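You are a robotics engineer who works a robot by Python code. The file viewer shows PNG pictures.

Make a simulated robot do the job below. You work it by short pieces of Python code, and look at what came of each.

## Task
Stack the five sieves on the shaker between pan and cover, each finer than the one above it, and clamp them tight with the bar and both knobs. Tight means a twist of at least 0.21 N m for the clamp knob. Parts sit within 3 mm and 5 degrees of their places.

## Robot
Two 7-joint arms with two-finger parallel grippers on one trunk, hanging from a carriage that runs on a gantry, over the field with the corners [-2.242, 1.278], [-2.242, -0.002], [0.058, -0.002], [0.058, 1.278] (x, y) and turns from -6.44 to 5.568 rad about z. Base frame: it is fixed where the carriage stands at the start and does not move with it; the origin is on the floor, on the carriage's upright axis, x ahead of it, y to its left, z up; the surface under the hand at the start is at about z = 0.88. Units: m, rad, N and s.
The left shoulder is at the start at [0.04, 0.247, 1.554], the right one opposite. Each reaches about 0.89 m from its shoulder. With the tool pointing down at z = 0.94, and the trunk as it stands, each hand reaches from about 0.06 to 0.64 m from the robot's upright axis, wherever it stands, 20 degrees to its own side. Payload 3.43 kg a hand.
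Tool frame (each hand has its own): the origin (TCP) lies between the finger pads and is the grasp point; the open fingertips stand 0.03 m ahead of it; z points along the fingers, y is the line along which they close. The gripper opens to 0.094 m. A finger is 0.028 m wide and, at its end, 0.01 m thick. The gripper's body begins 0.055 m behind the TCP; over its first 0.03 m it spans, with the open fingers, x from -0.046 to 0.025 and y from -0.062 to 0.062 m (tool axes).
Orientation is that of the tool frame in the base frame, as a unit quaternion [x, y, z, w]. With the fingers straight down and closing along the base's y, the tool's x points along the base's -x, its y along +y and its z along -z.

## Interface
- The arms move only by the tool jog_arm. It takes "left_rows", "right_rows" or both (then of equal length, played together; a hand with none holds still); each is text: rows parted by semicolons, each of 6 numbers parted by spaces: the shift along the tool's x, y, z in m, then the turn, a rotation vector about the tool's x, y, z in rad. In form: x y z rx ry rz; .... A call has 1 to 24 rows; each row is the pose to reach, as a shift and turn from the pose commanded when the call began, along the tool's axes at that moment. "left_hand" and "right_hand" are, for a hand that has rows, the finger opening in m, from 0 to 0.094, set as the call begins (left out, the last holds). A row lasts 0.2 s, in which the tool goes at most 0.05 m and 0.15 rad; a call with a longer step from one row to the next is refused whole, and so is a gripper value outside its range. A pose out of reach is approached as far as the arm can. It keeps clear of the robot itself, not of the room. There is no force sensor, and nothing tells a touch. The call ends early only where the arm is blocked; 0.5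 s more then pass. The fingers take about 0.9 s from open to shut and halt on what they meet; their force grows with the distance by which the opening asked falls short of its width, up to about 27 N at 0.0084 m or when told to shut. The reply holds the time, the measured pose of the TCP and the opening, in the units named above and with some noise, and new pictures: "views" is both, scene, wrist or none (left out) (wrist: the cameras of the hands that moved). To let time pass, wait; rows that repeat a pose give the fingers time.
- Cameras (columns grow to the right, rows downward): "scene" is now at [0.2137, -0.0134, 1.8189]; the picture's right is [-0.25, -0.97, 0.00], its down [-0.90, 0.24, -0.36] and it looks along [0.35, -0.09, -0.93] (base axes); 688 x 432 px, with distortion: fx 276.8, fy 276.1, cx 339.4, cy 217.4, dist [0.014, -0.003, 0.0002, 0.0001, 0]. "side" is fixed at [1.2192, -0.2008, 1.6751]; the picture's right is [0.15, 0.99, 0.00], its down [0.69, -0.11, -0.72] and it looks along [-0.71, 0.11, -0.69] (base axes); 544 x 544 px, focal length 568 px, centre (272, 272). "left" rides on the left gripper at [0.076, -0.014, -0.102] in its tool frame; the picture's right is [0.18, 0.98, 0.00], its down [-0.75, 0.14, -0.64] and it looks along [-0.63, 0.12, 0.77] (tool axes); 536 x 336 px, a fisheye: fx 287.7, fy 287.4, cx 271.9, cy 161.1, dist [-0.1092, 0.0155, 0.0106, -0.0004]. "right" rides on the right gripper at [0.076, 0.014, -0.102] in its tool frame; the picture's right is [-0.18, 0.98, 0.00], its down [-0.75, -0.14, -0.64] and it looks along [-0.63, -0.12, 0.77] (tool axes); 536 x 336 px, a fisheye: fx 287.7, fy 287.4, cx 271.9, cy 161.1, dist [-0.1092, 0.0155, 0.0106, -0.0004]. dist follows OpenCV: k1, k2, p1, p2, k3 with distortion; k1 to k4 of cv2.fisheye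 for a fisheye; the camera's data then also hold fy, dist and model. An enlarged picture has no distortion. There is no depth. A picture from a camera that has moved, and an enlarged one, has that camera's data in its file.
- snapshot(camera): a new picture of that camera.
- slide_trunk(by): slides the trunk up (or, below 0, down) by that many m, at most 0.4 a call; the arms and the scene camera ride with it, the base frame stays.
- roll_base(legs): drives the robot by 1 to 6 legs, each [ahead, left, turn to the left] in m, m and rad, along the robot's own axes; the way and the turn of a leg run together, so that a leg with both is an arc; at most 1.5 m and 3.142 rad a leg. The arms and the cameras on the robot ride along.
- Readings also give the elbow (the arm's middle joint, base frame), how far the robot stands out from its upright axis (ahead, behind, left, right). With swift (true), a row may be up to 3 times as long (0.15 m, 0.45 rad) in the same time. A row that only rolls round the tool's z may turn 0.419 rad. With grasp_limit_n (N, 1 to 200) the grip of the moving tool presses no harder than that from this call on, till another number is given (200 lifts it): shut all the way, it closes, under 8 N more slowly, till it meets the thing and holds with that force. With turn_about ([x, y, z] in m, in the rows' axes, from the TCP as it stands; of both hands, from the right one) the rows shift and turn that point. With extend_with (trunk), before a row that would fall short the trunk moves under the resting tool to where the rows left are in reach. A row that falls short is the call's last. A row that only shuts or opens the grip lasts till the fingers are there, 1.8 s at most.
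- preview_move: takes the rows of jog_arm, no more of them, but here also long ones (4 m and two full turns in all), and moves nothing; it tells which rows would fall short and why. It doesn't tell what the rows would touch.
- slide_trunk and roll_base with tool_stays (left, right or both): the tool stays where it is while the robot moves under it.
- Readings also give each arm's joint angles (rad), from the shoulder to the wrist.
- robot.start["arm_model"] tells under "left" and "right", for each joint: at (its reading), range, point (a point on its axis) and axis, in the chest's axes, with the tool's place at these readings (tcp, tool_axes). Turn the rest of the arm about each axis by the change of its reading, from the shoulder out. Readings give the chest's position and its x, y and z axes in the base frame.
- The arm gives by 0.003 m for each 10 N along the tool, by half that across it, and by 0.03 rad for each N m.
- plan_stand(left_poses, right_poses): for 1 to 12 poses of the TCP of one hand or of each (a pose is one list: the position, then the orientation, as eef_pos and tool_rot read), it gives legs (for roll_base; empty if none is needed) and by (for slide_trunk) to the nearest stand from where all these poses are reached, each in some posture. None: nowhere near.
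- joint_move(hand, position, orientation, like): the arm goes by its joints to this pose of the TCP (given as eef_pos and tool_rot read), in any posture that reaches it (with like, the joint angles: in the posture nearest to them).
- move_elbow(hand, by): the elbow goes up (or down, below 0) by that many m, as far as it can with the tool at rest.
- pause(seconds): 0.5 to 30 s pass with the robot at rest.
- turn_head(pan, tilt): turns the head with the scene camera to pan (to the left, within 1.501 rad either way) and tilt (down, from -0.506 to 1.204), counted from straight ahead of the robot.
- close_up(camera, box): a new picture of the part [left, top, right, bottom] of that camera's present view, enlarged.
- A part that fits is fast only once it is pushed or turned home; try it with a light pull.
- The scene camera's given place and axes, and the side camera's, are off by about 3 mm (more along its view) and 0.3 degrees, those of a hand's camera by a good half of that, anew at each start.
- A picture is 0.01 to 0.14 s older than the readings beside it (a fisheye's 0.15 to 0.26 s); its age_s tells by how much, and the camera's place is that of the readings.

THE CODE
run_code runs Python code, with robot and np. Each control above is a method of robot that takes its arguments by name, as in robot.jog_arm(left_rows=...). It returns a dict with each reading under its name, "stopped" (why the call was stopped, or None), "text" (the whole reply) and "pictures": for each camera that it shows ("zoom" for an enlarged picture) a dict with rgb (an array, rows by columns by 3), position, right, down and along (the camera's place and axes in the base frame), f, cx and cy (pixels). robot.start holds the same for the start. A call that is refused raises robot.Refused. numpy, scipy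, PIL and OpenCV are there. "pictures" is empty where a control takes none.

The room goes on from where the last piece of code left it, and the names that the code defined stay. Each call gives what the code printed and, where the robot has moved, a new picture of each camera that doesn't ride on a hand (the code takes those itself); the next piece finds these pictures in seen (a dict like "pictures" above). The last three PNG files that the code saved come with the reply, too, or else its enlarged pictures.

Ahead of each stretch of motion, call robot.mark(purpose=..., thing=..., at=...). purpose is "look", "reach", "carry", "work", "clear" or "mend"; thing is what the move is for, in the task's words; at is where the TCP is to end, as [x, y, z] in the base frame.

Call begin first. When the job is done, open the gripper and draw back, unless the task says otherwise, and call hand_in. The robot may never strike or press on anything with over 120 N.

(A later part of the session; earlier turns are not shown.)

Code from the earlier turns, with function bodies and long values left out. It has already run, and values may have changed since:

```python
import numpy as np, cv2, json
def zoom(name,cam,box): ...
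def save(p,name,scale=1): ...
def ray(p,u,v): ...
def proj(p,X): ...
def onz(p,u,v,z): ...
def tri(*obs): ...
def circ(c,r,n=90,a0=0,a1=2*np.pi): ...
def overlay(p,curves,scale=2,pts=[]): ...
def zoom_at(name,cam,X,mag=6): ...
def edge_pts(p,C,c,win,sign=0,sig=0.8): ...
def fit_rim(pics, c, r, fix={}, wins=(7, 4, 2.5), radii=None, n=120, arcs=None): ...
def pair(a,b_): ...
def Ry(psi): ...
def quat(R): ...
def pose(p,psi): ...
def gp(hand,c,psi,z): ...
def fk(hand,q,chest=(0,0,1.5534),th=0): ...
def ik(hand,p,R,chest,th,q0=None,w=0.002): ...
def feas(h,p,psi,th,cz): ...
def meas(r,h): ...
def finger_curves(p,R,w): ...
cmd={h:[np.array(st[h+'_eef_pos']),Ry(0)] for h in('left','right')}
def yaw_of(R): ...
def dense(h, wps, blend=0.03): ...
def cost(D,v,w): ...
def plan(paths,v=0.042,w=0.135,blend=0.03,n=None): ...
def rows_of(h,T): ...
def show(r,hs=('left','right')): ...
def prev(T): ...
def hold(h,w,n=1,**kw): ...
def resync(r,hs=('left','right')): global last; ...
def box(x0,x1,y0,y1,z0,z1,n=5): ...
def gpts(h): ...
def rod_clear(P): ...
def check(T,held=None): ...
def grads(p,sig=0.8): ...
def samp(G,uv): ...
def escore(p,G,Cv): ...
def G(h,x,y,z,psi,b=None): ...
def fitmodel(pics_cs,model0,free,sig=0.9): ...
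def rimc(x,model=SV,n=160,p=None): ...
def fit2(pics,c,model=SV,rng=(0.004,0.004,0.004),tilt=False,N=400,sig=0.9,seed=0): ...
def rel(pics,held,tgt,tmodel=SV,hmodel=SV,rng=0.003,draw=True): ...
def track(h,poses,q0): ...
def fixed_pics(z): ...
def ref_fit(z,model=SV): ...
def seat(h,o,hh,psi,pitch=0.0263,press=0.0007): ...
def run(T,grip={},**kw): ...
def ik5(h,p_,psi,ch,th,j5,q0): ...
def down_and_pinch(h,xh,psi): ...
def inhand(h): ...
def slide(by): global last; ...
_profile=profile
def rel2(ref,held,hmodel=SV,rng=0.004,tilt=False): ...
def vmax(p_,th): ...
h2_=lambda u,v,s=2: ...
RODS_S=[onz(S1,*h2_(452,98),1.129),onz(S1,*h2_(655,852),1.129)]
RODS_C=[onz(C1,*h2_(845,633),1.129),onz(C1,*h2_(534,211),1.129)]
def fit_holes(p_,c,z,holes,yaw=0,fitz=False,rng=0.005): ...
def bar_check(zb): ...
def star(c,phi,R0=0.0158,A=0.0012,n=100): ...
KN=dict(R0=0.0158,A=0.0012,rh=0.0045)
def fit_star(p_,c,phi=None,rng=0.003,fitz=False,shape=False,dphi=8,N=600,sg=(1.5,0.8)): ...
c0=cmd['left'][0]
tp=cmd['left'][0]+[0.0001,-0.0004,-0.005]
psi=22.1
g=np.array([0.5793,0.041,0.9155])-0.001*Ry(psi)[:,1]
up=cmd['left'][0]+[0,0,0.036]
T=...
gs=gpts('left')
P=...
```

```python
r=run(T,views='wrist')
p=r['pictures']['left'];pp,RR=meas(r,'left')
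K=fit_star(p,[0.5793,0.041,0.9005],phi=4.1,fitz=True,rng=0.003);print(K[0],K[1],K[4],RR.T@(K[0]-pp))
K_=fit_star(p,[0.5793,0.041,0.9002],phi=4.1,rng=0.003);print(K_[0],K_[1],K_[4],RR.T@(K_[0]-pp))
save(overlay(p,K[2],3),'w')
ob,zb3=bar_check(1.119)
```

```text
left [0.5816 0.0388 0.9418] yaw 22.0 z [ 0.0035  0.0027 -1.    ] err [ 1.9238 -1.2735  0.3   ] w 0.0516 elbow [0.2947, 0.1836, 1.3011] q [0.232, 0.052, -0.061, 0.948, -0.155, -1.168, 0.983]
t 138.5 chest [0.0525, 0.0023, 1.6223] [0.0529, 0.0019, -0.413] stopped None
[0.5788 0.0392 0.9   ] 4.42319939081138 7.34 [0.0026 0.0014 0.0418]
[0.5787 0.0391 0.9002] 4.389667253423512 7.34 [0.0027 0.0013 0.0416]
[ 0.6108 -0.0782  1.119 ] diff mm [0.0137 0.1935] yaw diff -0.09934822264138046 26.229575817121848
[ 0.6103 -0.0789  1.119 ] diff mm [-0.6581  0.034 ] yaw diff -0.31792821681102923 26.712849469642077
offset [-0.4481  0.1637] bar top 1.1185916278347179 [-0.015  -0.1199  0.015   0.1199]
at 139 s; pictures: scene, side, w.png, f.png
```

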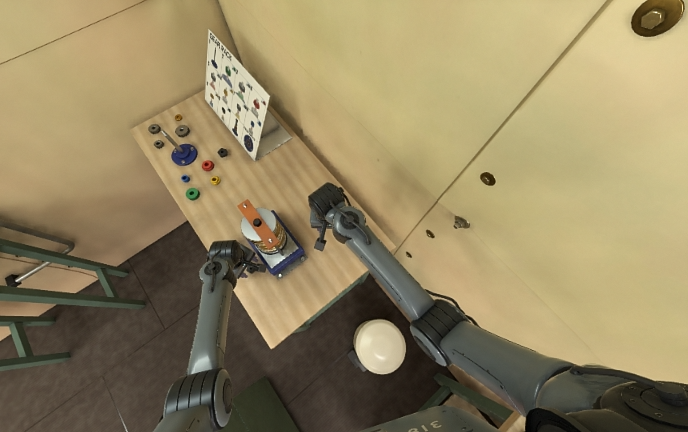

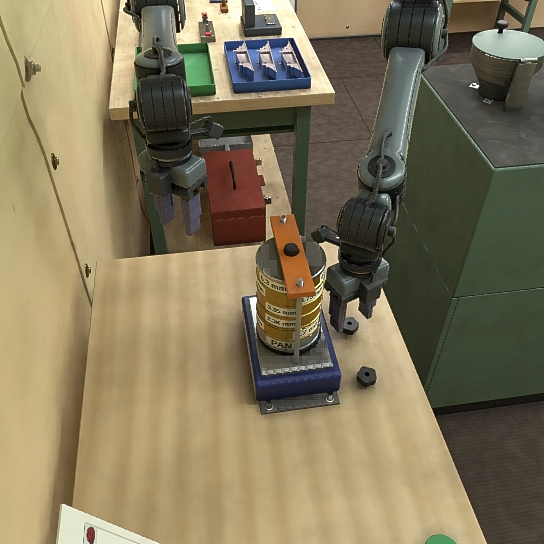

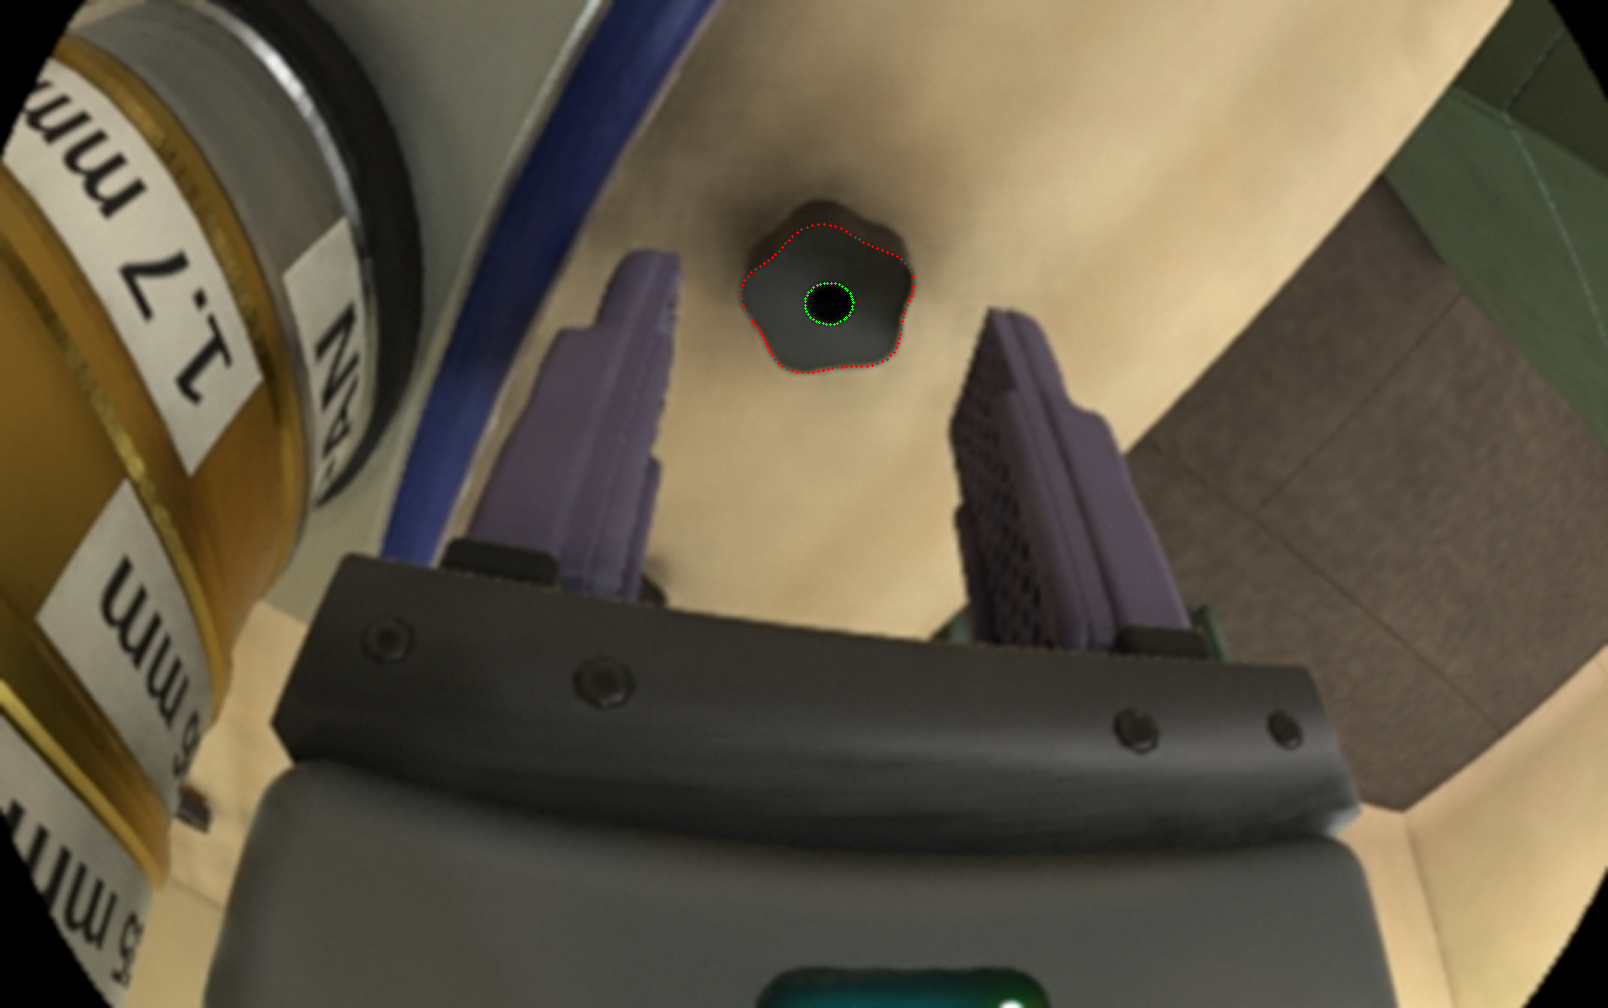

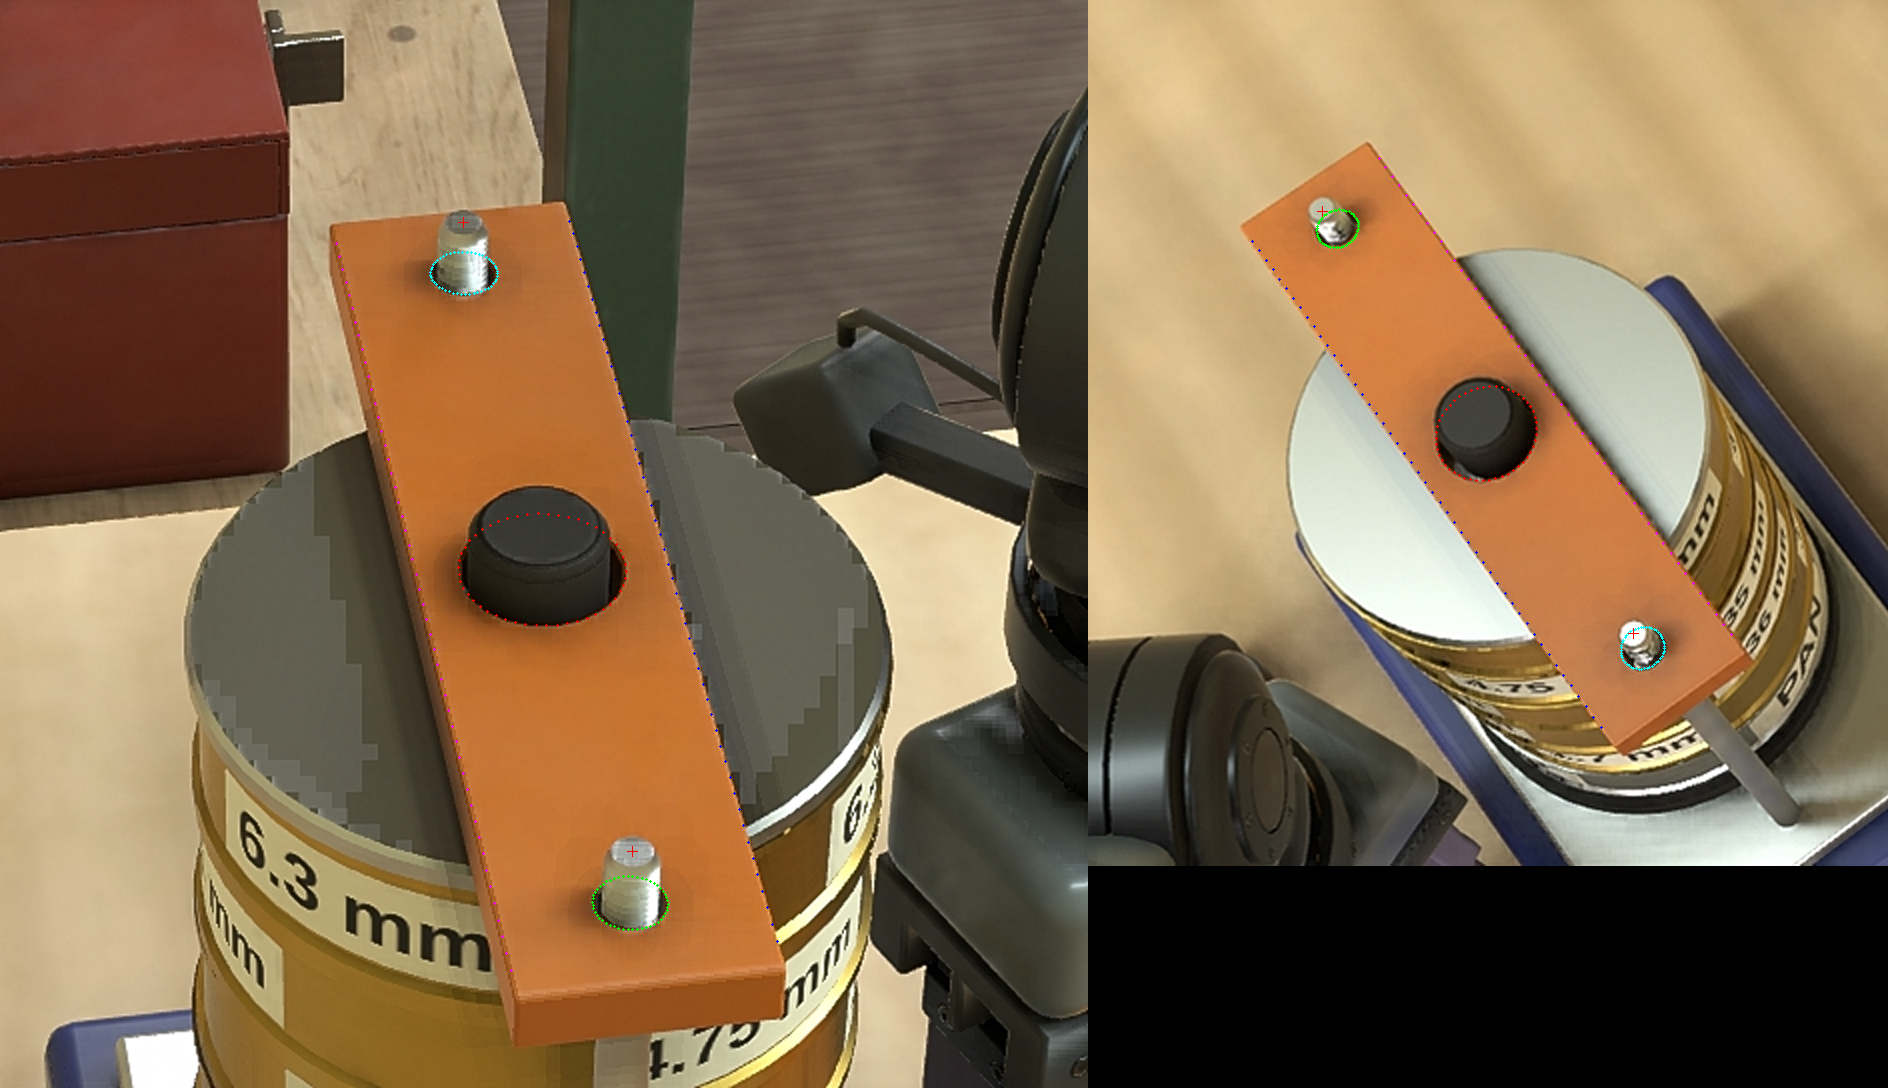

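```python
g=cmd['left'][0]+RR@[0.0015,-0.0005,0]+[0,0,-0.0265];print(g)
run(plan({'left':[(g,psi)]},v=0.016),quiet=True)
r=hold('left',0.0,views='wrist')
p=r['pictures']['left'];pp,RR=meas(r,'left')
K=fit_star(p,pp+RR@[0.0005,0.002,0.015],phi=4.1,fitz=True,rng=0.003);print(K[0],K[1],K[4],RR.T@(K[0]-pp))
save(overlay(p,K[2],3),'w')
a=zoom_at('t1','side',[0.583,0.0376,0.9055],8)
Ks=fit_star(a,[0.5832,0.0376,0.9055],phi=4.1,rng=0.002,sg=(2.2,1.1));print(Ks[0],Ks[1],Ks[4])
save(overlay(a,Ks[2],2),'f')
```

```text
[0.5785 0.039  0.915 ]
left [0.5796 0.0386 0.9146] yaw 21.9 z [ 0.0008 -0.0039 -1.    ] err [ 1.127  -0.4477 -0.3929] w 0.0321 elbow [0.3076, 0.1739, 1.307] q [0.286, 0.045, -0.07, 0.787, -0.136, -1.063, 0.967]
t 141.0 chest [0.0525, 0.0023, 1.6223] [0.0529, 0.0019, -0.413] stopped None
[0.5812 0.0402 0.8986] 4.1665826388212395 5.44 [-0.0021  0.0009  0.016 ]
[0.5835 0.0368 0.9055] 3.7202229645038063 5.1
at 141 s; pictures: scene, side, w.png, f.png
```

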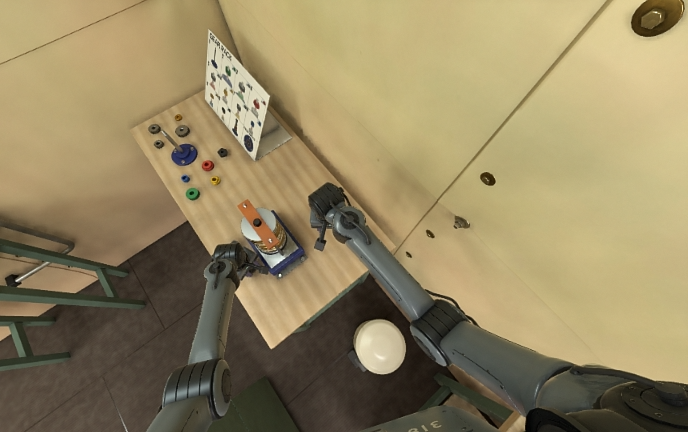

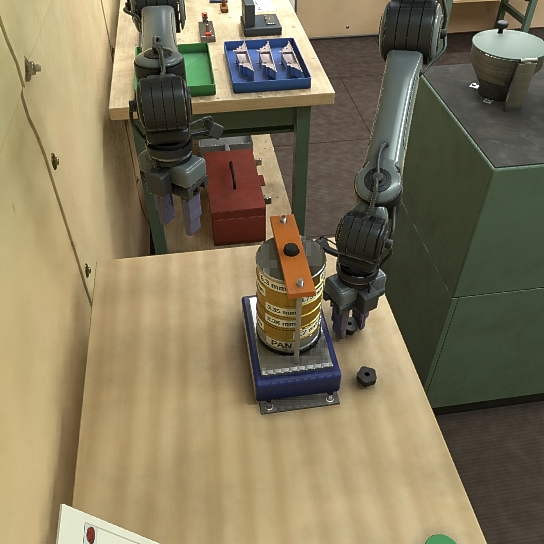

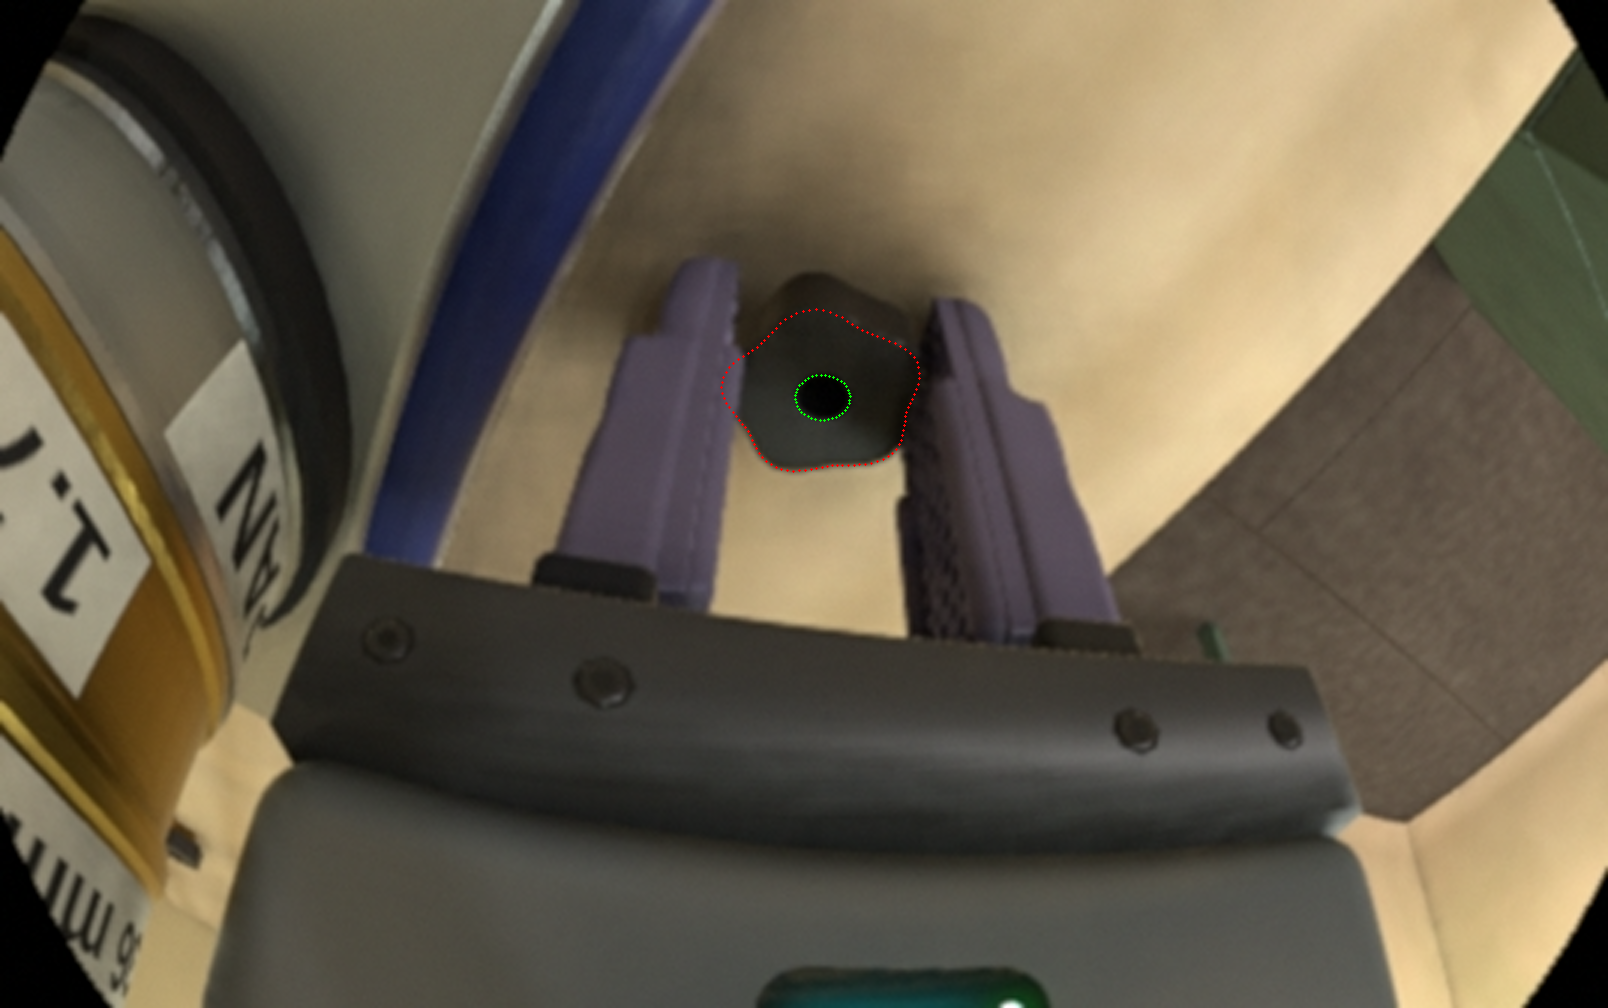

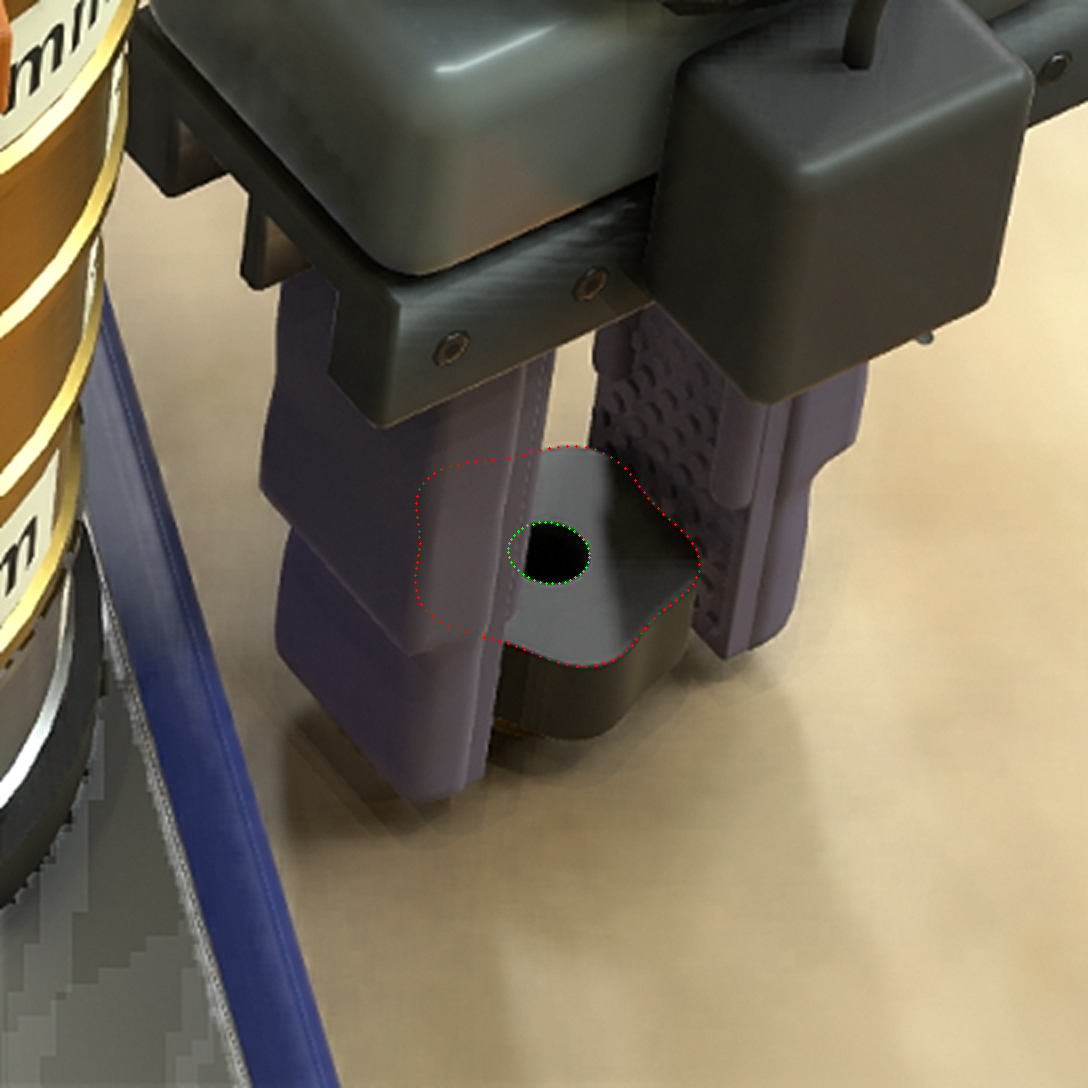

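```python
KO=np.array([-0.0012,-0.0003,0])
def kp(axis,z,psi,ko=None):
    ko=KO if ko is None else ko
    return np.array([axis[0],axis[1],z])-Ry(psi)@ko
AX=np.array([0.6778,-0.0772]);psi=3
robot.mark(purpose='carry',thing='clamp knob',at=[float(v) for v in kp(AX,1.16,psi)])
c0=cmd['left'][0]
profile=lambda n:_profile(n,3.0,4.5)
T=plan({'left':[(c0+[0,0.008,0.06],20,0.03),(np.array([0.64,0.055,1.183]),8,0.075),(kp(AX,1.1695,psi),psi)]},v=0.04);profile=_profile
check(T);print(T['left'].T)
print('stack clearance',min(np.min(np.linalg.norm((P:=gs@Ry(x[3]).T+x[:3])[:,:2]-[0.609,-0.077],axis=1)[P[:,2]<1.12],initial=1)-0.052 for x in T['left']))
r=run(T,views='wrist')
p=r['pictures']['left'];pp,RR=meas(r,'left')
K=fit_star(p,pp+RR@[-0.0012,0.001,0.0148],phi=4.1-22+psi,rng=0.002);print(K[0],K[1],K[4],RR.T@(K[0]-pp))
save(overlay(p,K[2],3),'w')
def knob_check(i,zt,phi,dphi=6):
    a=zoom_at('t1','side',[RODS_S[i][0],-.078,1.135],8);b_=zoom_at('t2','scene',[RODS_S[i][0],-.078,1.135],8);A=[];B=[];ims=[];out=[]
    for p_,rod in((a,RODS_S[i]),(b_,RODS_C[i])):
        K=fit_star(p_,[rod[0],rod[1],zt],phi=phi,rng=0.003,sg=(2.2,1.1),dphi=dphi);o=(K[0]-rod)[:2];print(K[0],'diff mm',o*1000,'phi',K[1],K[4]);out.append(K)
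        dd=K[0]-np.array(p_['position']);k=dd[:2]/dd[2];A+=[[1,0,-k[0]],[0,1,-k[1]]];B+=list(o);ims.append(overlay(p_,K[2],2,pts=[rod]))
    sol=np.linalg.lstsq(np.array(A),np.array(B),rcond=None)[0];print('offset',sol[:2]*1000,'knob top',zt+sol[2],(np.array(A)@sol-B)*1000)
    save(pair(ims[0],ims[1][:,300:1100]),'f');return sol[:2],zt+sol[2],out
ok,zk,_=knob_check(1,1.156,4.1-22+psi)
```

```text
left gripper-rod 0.012
[[ 0.5785  0.5785  0.5801  0.5881  0.5987  0.6093  0.62    0.6325  0.6471
   0.6588  0.6666  0.6721  0.6755  0.6766]
 [ 0.0399  0.0424  0.046   0.0483  0.0497  0.051   0.0523  0.0465  0.0223
  -0.0129 -0.0409 -0.061  -0.073  -0.077 ]
 [ 0.9212  0.9398  0.9708  1.0074  1.0434  1.0794  1.1154  1.15    1.1732
   1.1761  1.1732  1.1711  1.1699  1.1695]
 [21.8828 21.2314 20.0233 18.1307 16.0545 13.9784 11.8994  9.5856  7.1407
   5.426   4.3646  3.6065  3.1516  3.    ]]
stack clearance 0.01168034931312844
left [ 0.6795 -0.0783  1.1713] yaw 3.3 z [ 0.006   0.0002 -1.    ] err [ 2.9141 -1.3368  1.8   ] w 0.0321 elbow [0.3689, 0.109, 1.3515] q [0.562, -0.063, -0.045, 1.115, -0.281, -1.681, 0.817]
t 144.1 chest [0.0526, 0.0022, 1.6223] [0.0529, 0.0019, -0.413] stopped None
[ 0.6791 -0.0775  1.1565] -14.7945256140398 5.43 [0.0004 0.0008 0.0148]
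[ 0.6779 -0.0769  1.156 ] diff mm [-2.6085  1.5566] phi -14.396970909998235 5.27
[ 0.6849 -0.0786  1.156 ] diff mm [ 4.2079 -0.2361] phi -14.264751547427373 5.17
offset [1.7241 0.1038] knob top 1.1602105077385767 [-0.0579 -0.4475  0.0579  0.4475]
at 144 s; pictures: scene, side, w.png, f.png
```

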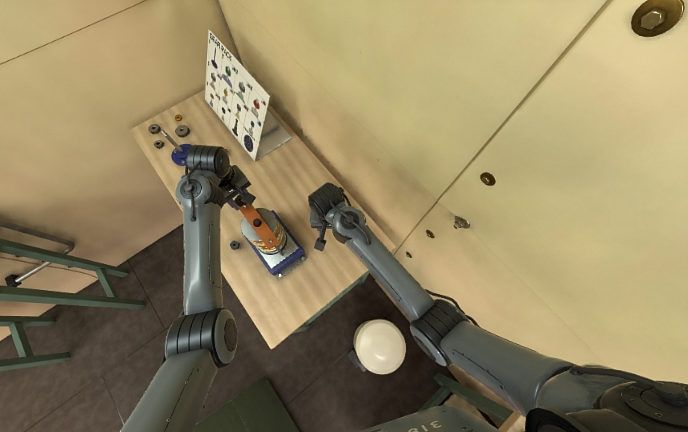

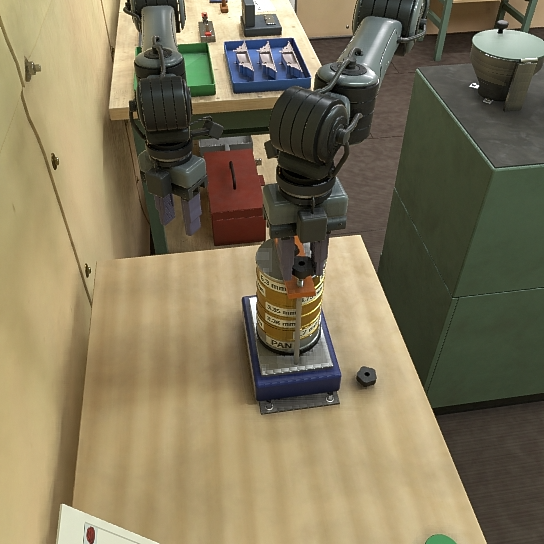

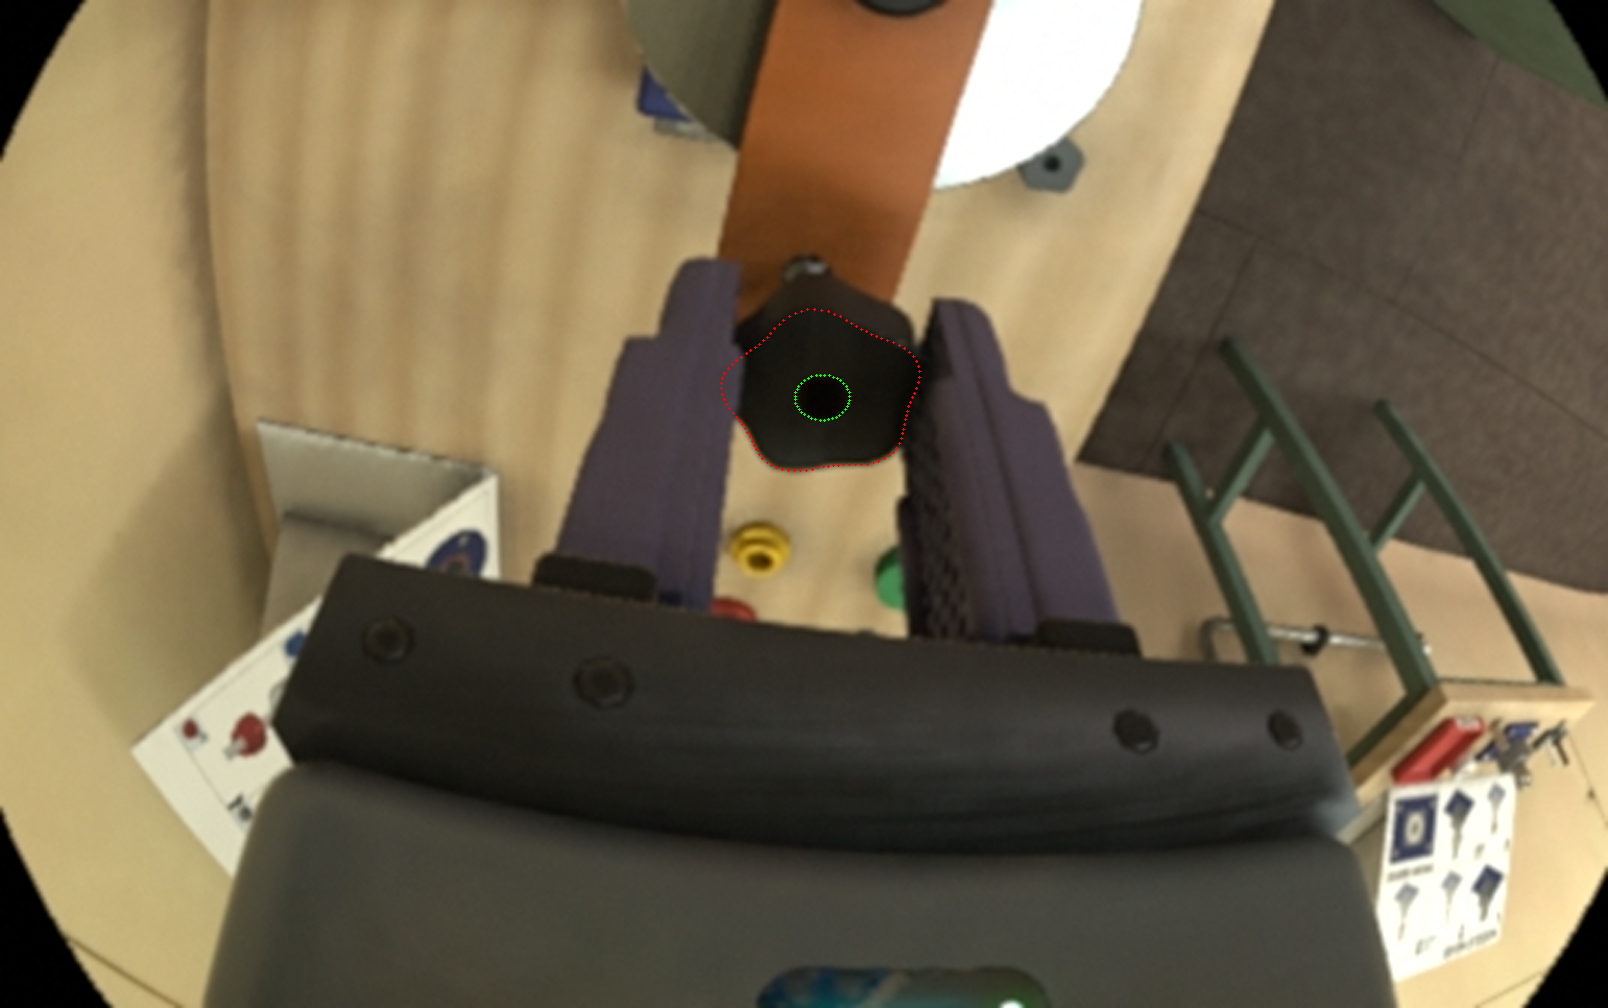

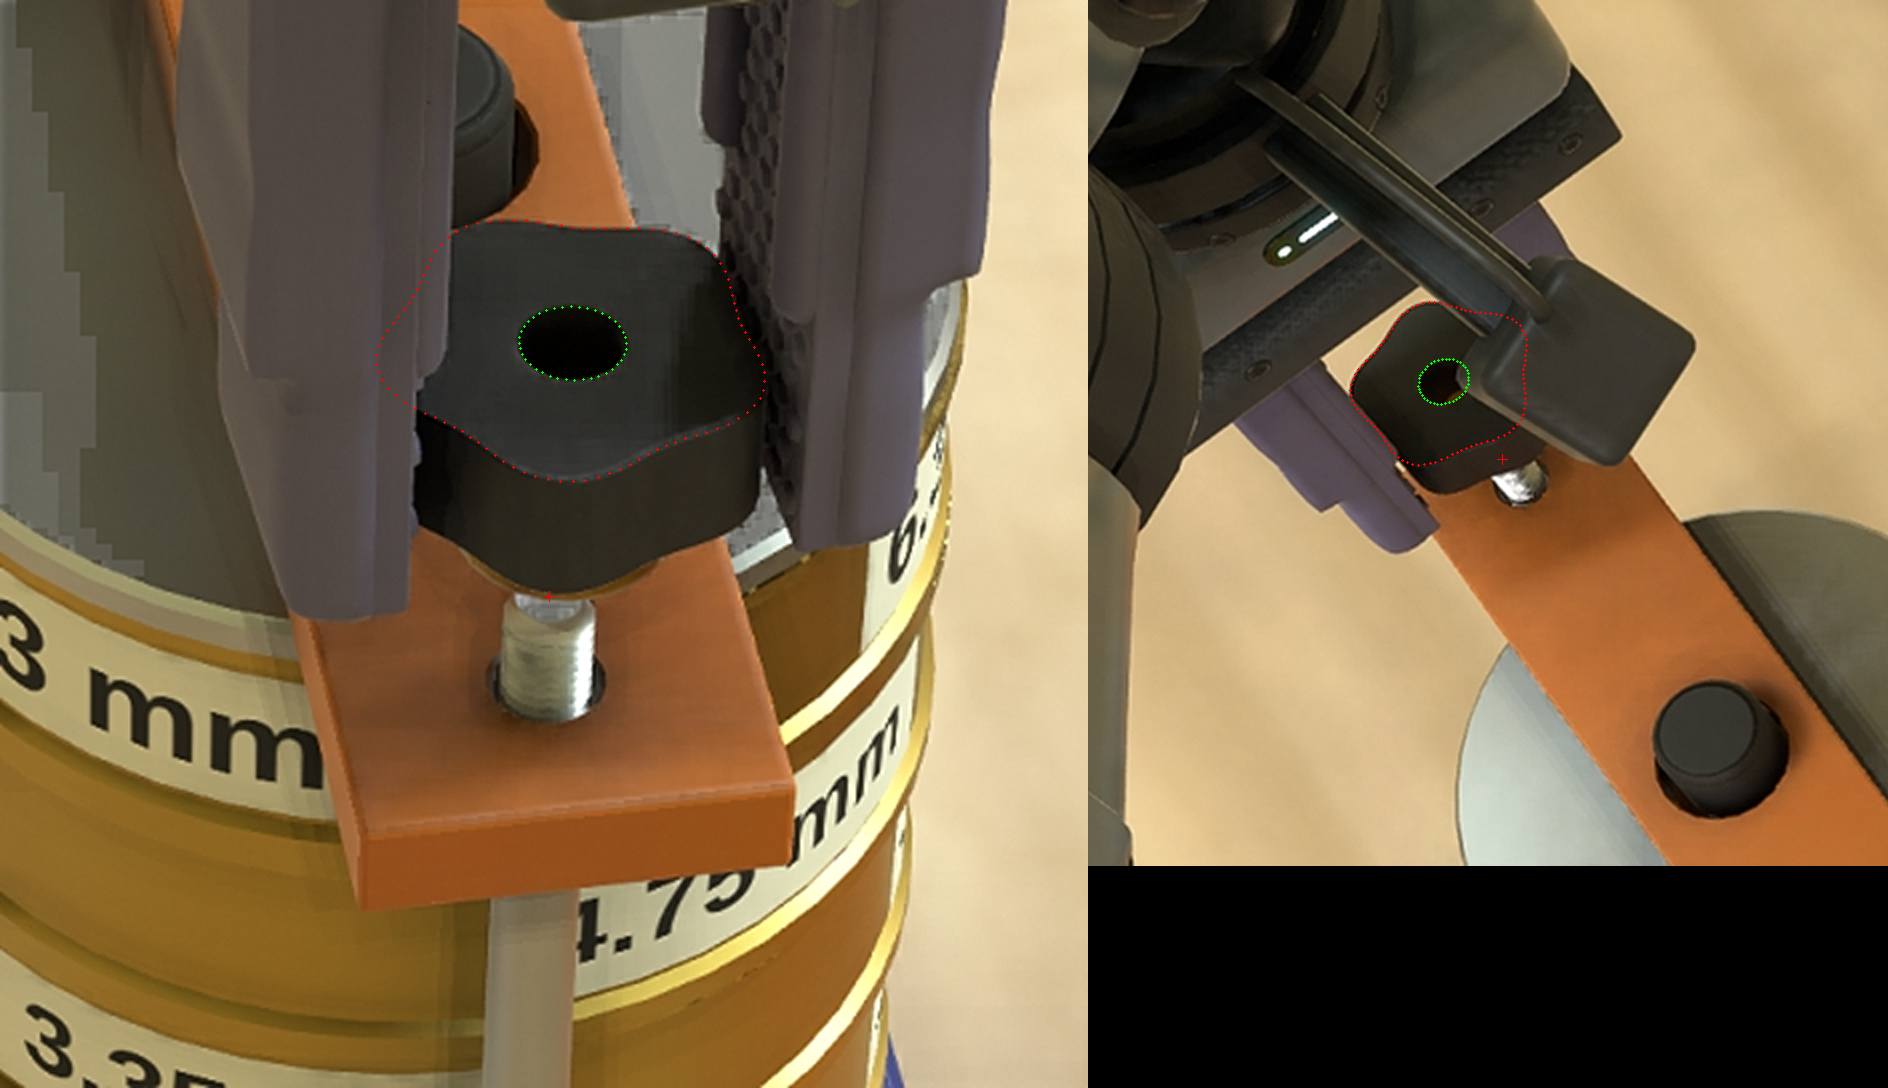

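```python
import inspect
o=knob_check(1,1.1602,-14.4)
s=robot.snapshot(camera='left')['pictures']['left']; save(s['rgb'],'l')
s2=robot.snapshot(camera='side')['pictures']['side']; save(s2['rgb'],'s')
```

```text
[ 0.6823 -0.0779  1.1602] diff mm [1.7805 0.5195] phi -13.487229084889202 5.24
[ 0.6823 -0.0788  1.1602] diff mm [ 1.6493 -0.3653] phi -14.311290039402845 5.2
offset [1.7127 0.0784] knob top 1.160190120652424 [-0.0574 -0.4435  0.0574  0.4435]
at 144 s; pictures: f.png, l.png, s.png
```

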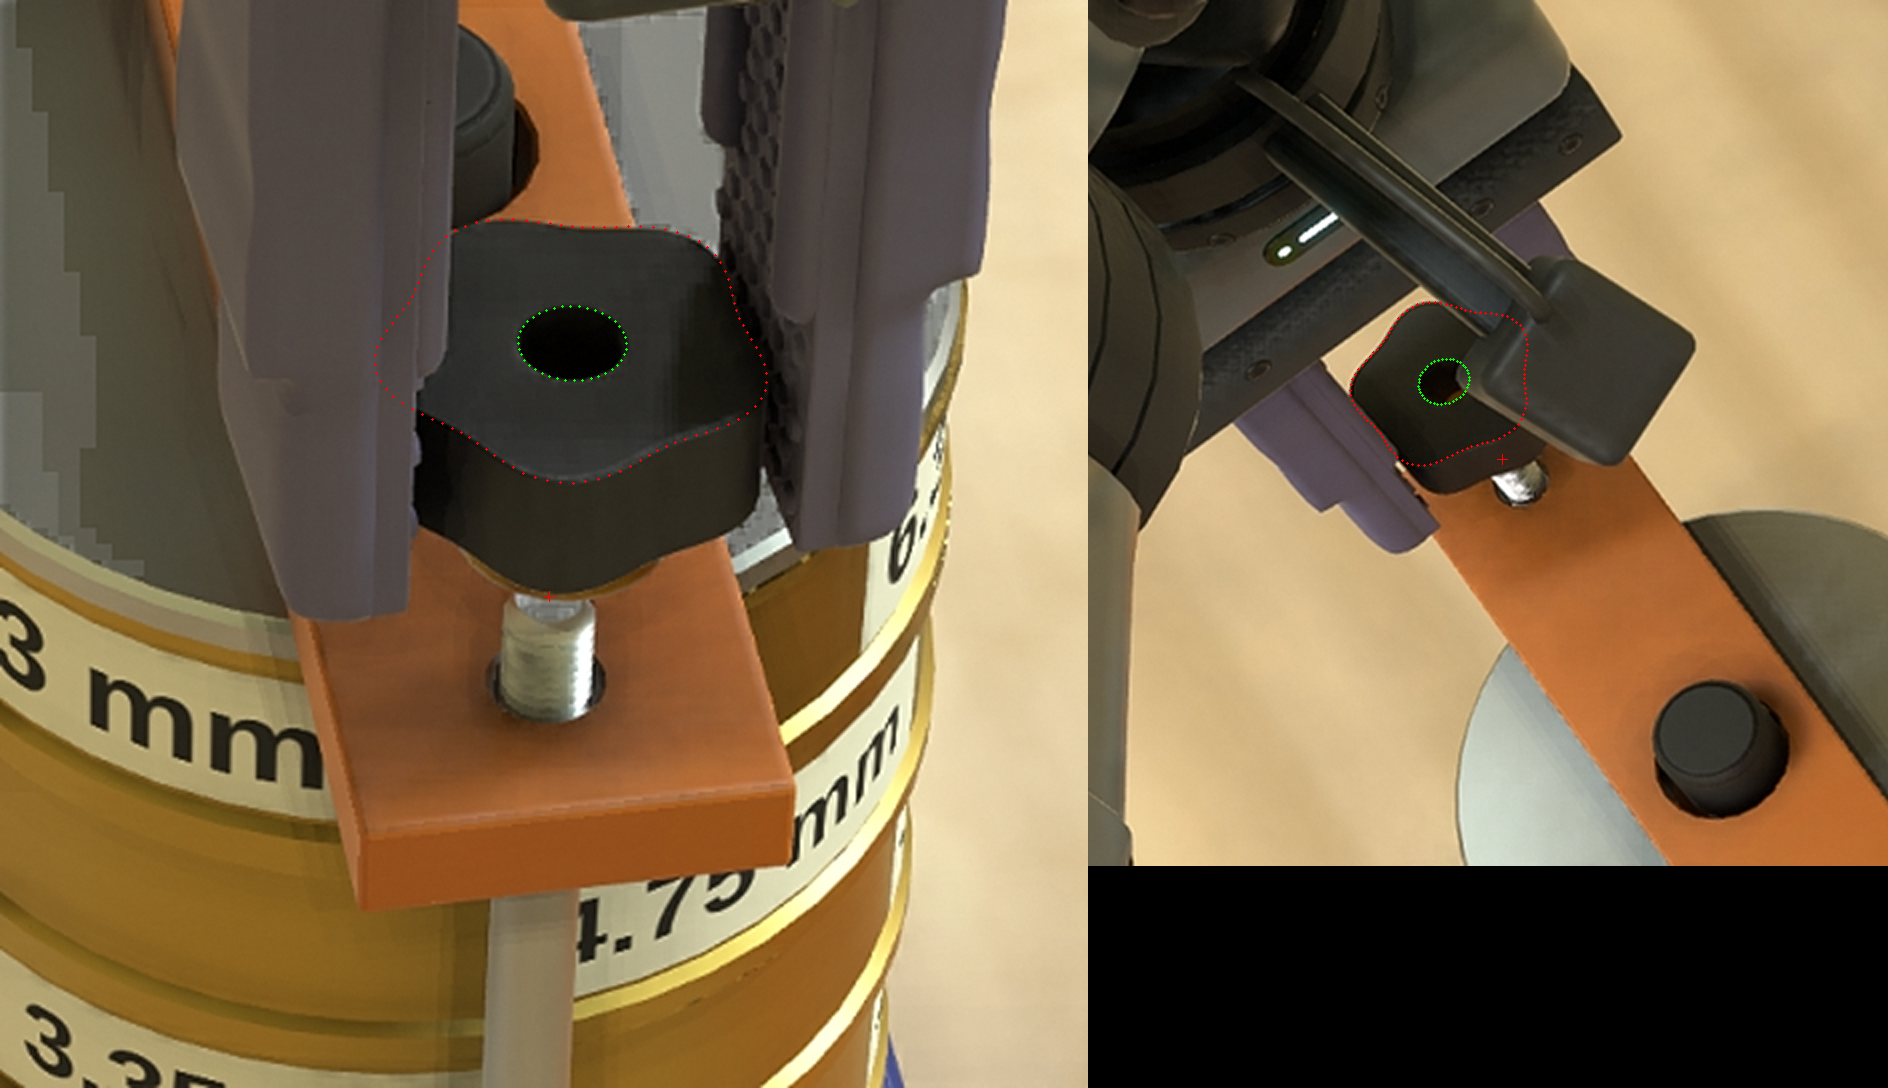

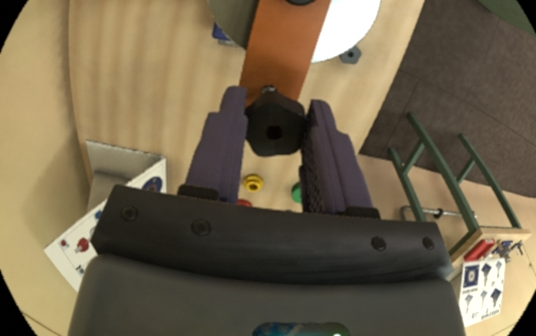

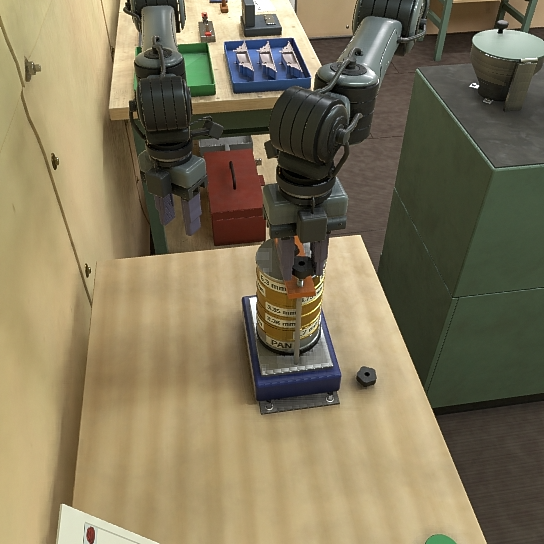

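```python
P=cmd['left'][0]+np.array([-0.0017,-0.0002,-0.007])
robot.mark(purpose='carry',thing='clamp knob',at=[0.6775,-0.0785,1.158])
T={'left':np.array([np.r_[cmd['left'][0]*0.5+P*0.5+[-0.0006,0,0],3],np.r_[P,3]])}
r=run(T)
o=knob_check(1,1.1532,-14.0)
```

```text
left [ 0.6761 -0.0783  1.1625] yaw 3.3 z [ 0.0061 -0.0018 -1.    ] err [ 1.2141 -1.1368  0.    ] w 0.0321 elbow [0.3689, 0.1127, 1.3512] q [0.555, -0.059, -0.054, 1.103, -0.276, -1.66, 0.82]
t 145.0 chest [0.0525, 0.0023, 1.6223] [0.0529, 0.0019, -0.413] stopped None
[ 0.6823 -0.0797  1.1532] diff mm [ 1.7453 -1.3149] phi -14.081962213463678 5.2
[ 0.6787 -0.0797  1.1532] diff mm [-1.9411 -1.2696] phi -13.690413939062704 5.02
offset [-0.586  -1.0055] knob top 1.1509601563429945 [-0.0269 -0.2102  0.0269  0.2102]
at 145 s; pictures: scene, side, f.png
```

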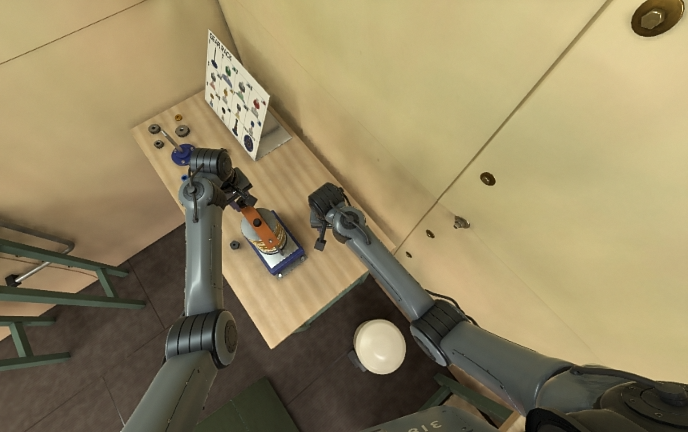

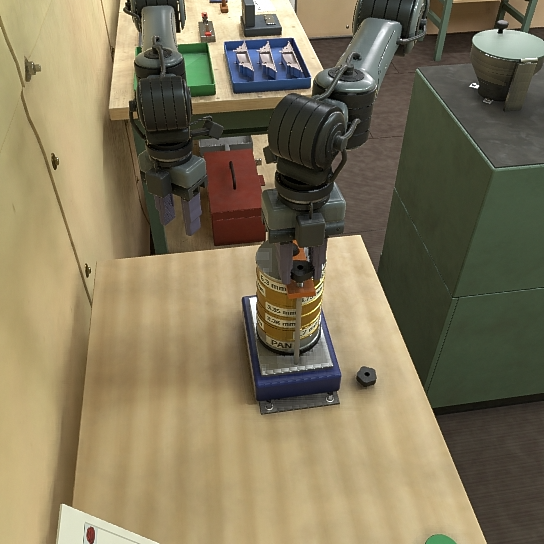

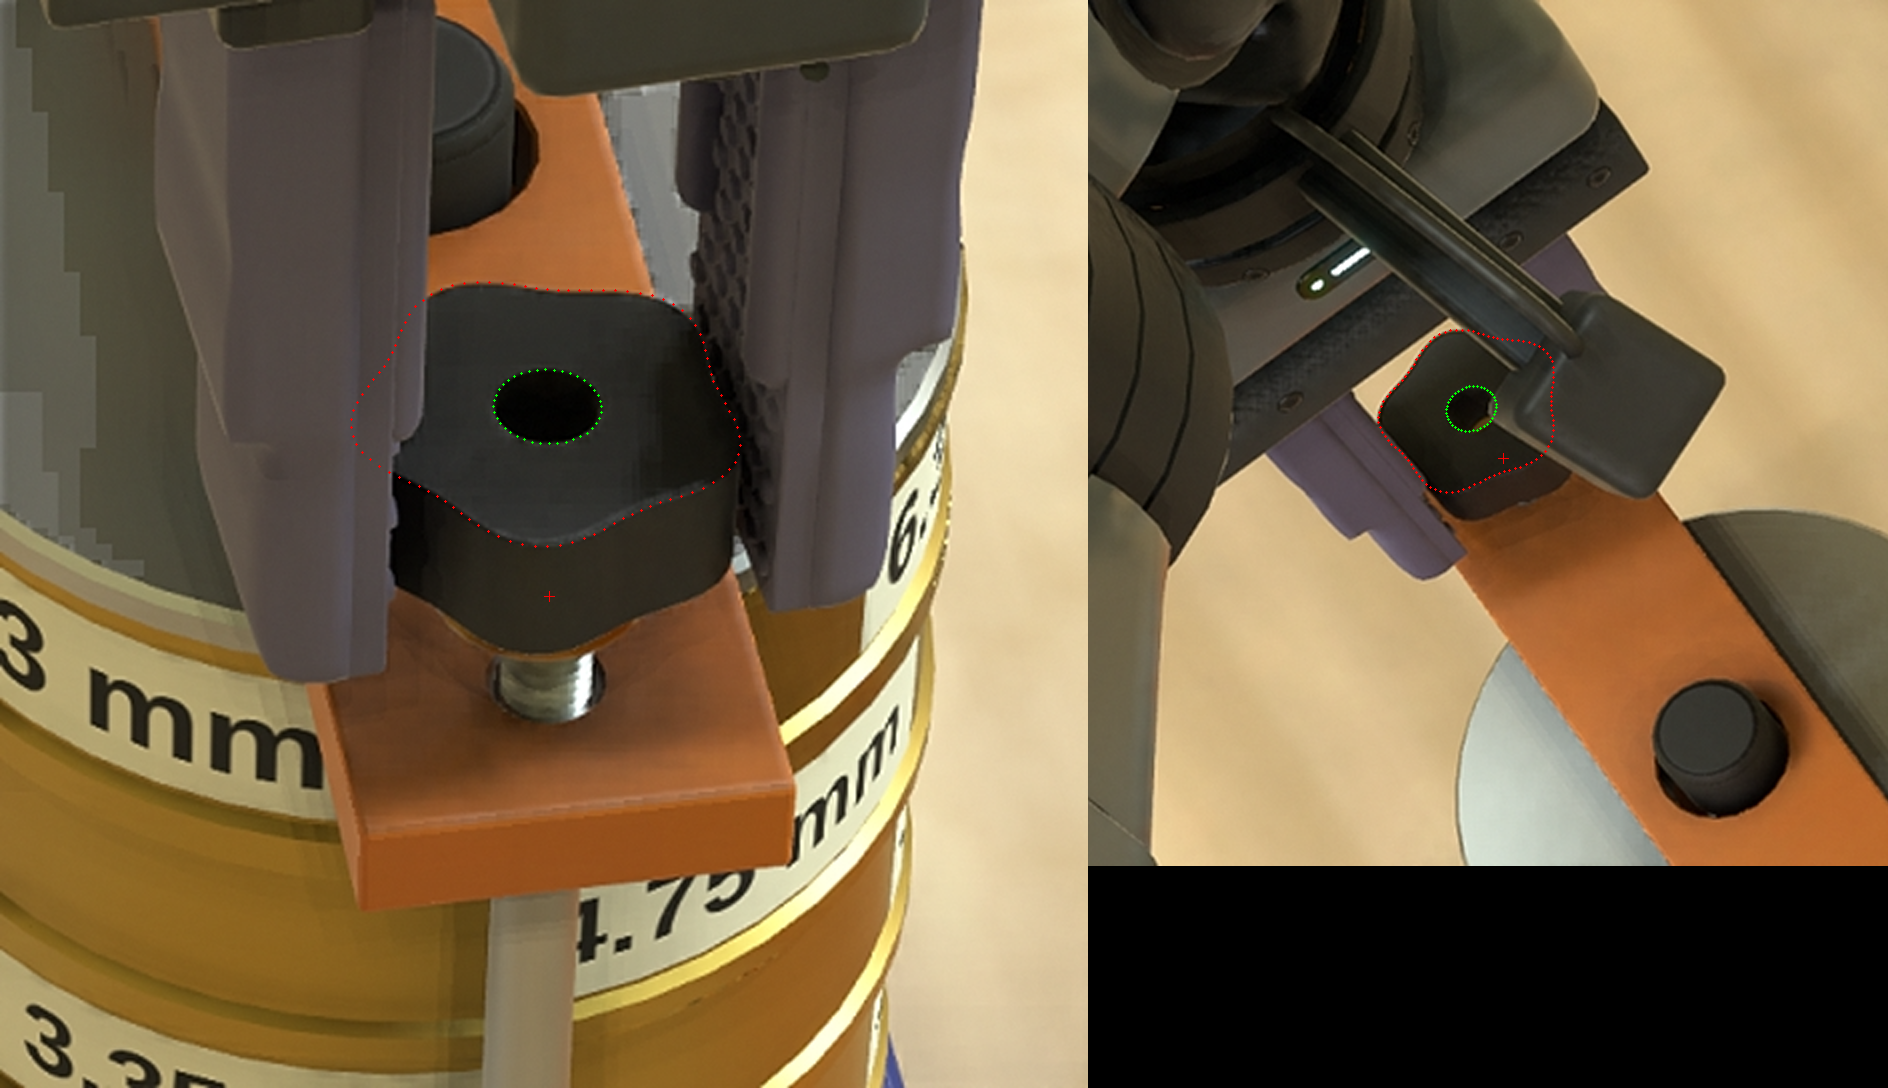

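```python
P0=cmd['left'][0].copy()
P=P0+np.array([0.0005,0.0011,-0.005])
T={'left':np.array([np.r_[P0+[0.0005,0.0011,-0.0012],3],np.r_[P0+[0.0005,0.0011,-0.003],3],np.r_[P,3]])}
r=run(T)
o=knob_check(1,1.147,-14.0)
```

```text
left [ 0.6759 -0.0775  1.1586] yaw 3.3 z [ 0.0061 -0.0018 -1.    ] err [ 0.5141 -1.4368  1.1   ] w 0.0321 elbow [0.3657, 0.1107, 1.3492] q [0.555, -0.058, -0.056, 1.094, -0.276, -1.648, 0.819]
t 145.8 chest [0.0525, 0.0023, 1.6223] [0.0529, 0.0019, -0.413] stopped None
[ 0.6797 -0.0782  1.147 ] diff mm [-0.8452  0.2311] phi -13.873388905877228 5.18
[ 0.6806 -0.0785  1.147 ] diff mm [-0.0906 -0.1152] phi -13.751510159108413 4.87
offset [-0.3628 -0.0048] knob top 1.1474876057024908 [-0.0157 -0.1228  0.0157  0.1228]
at 146 s; pictures: scene, side, f.png
```

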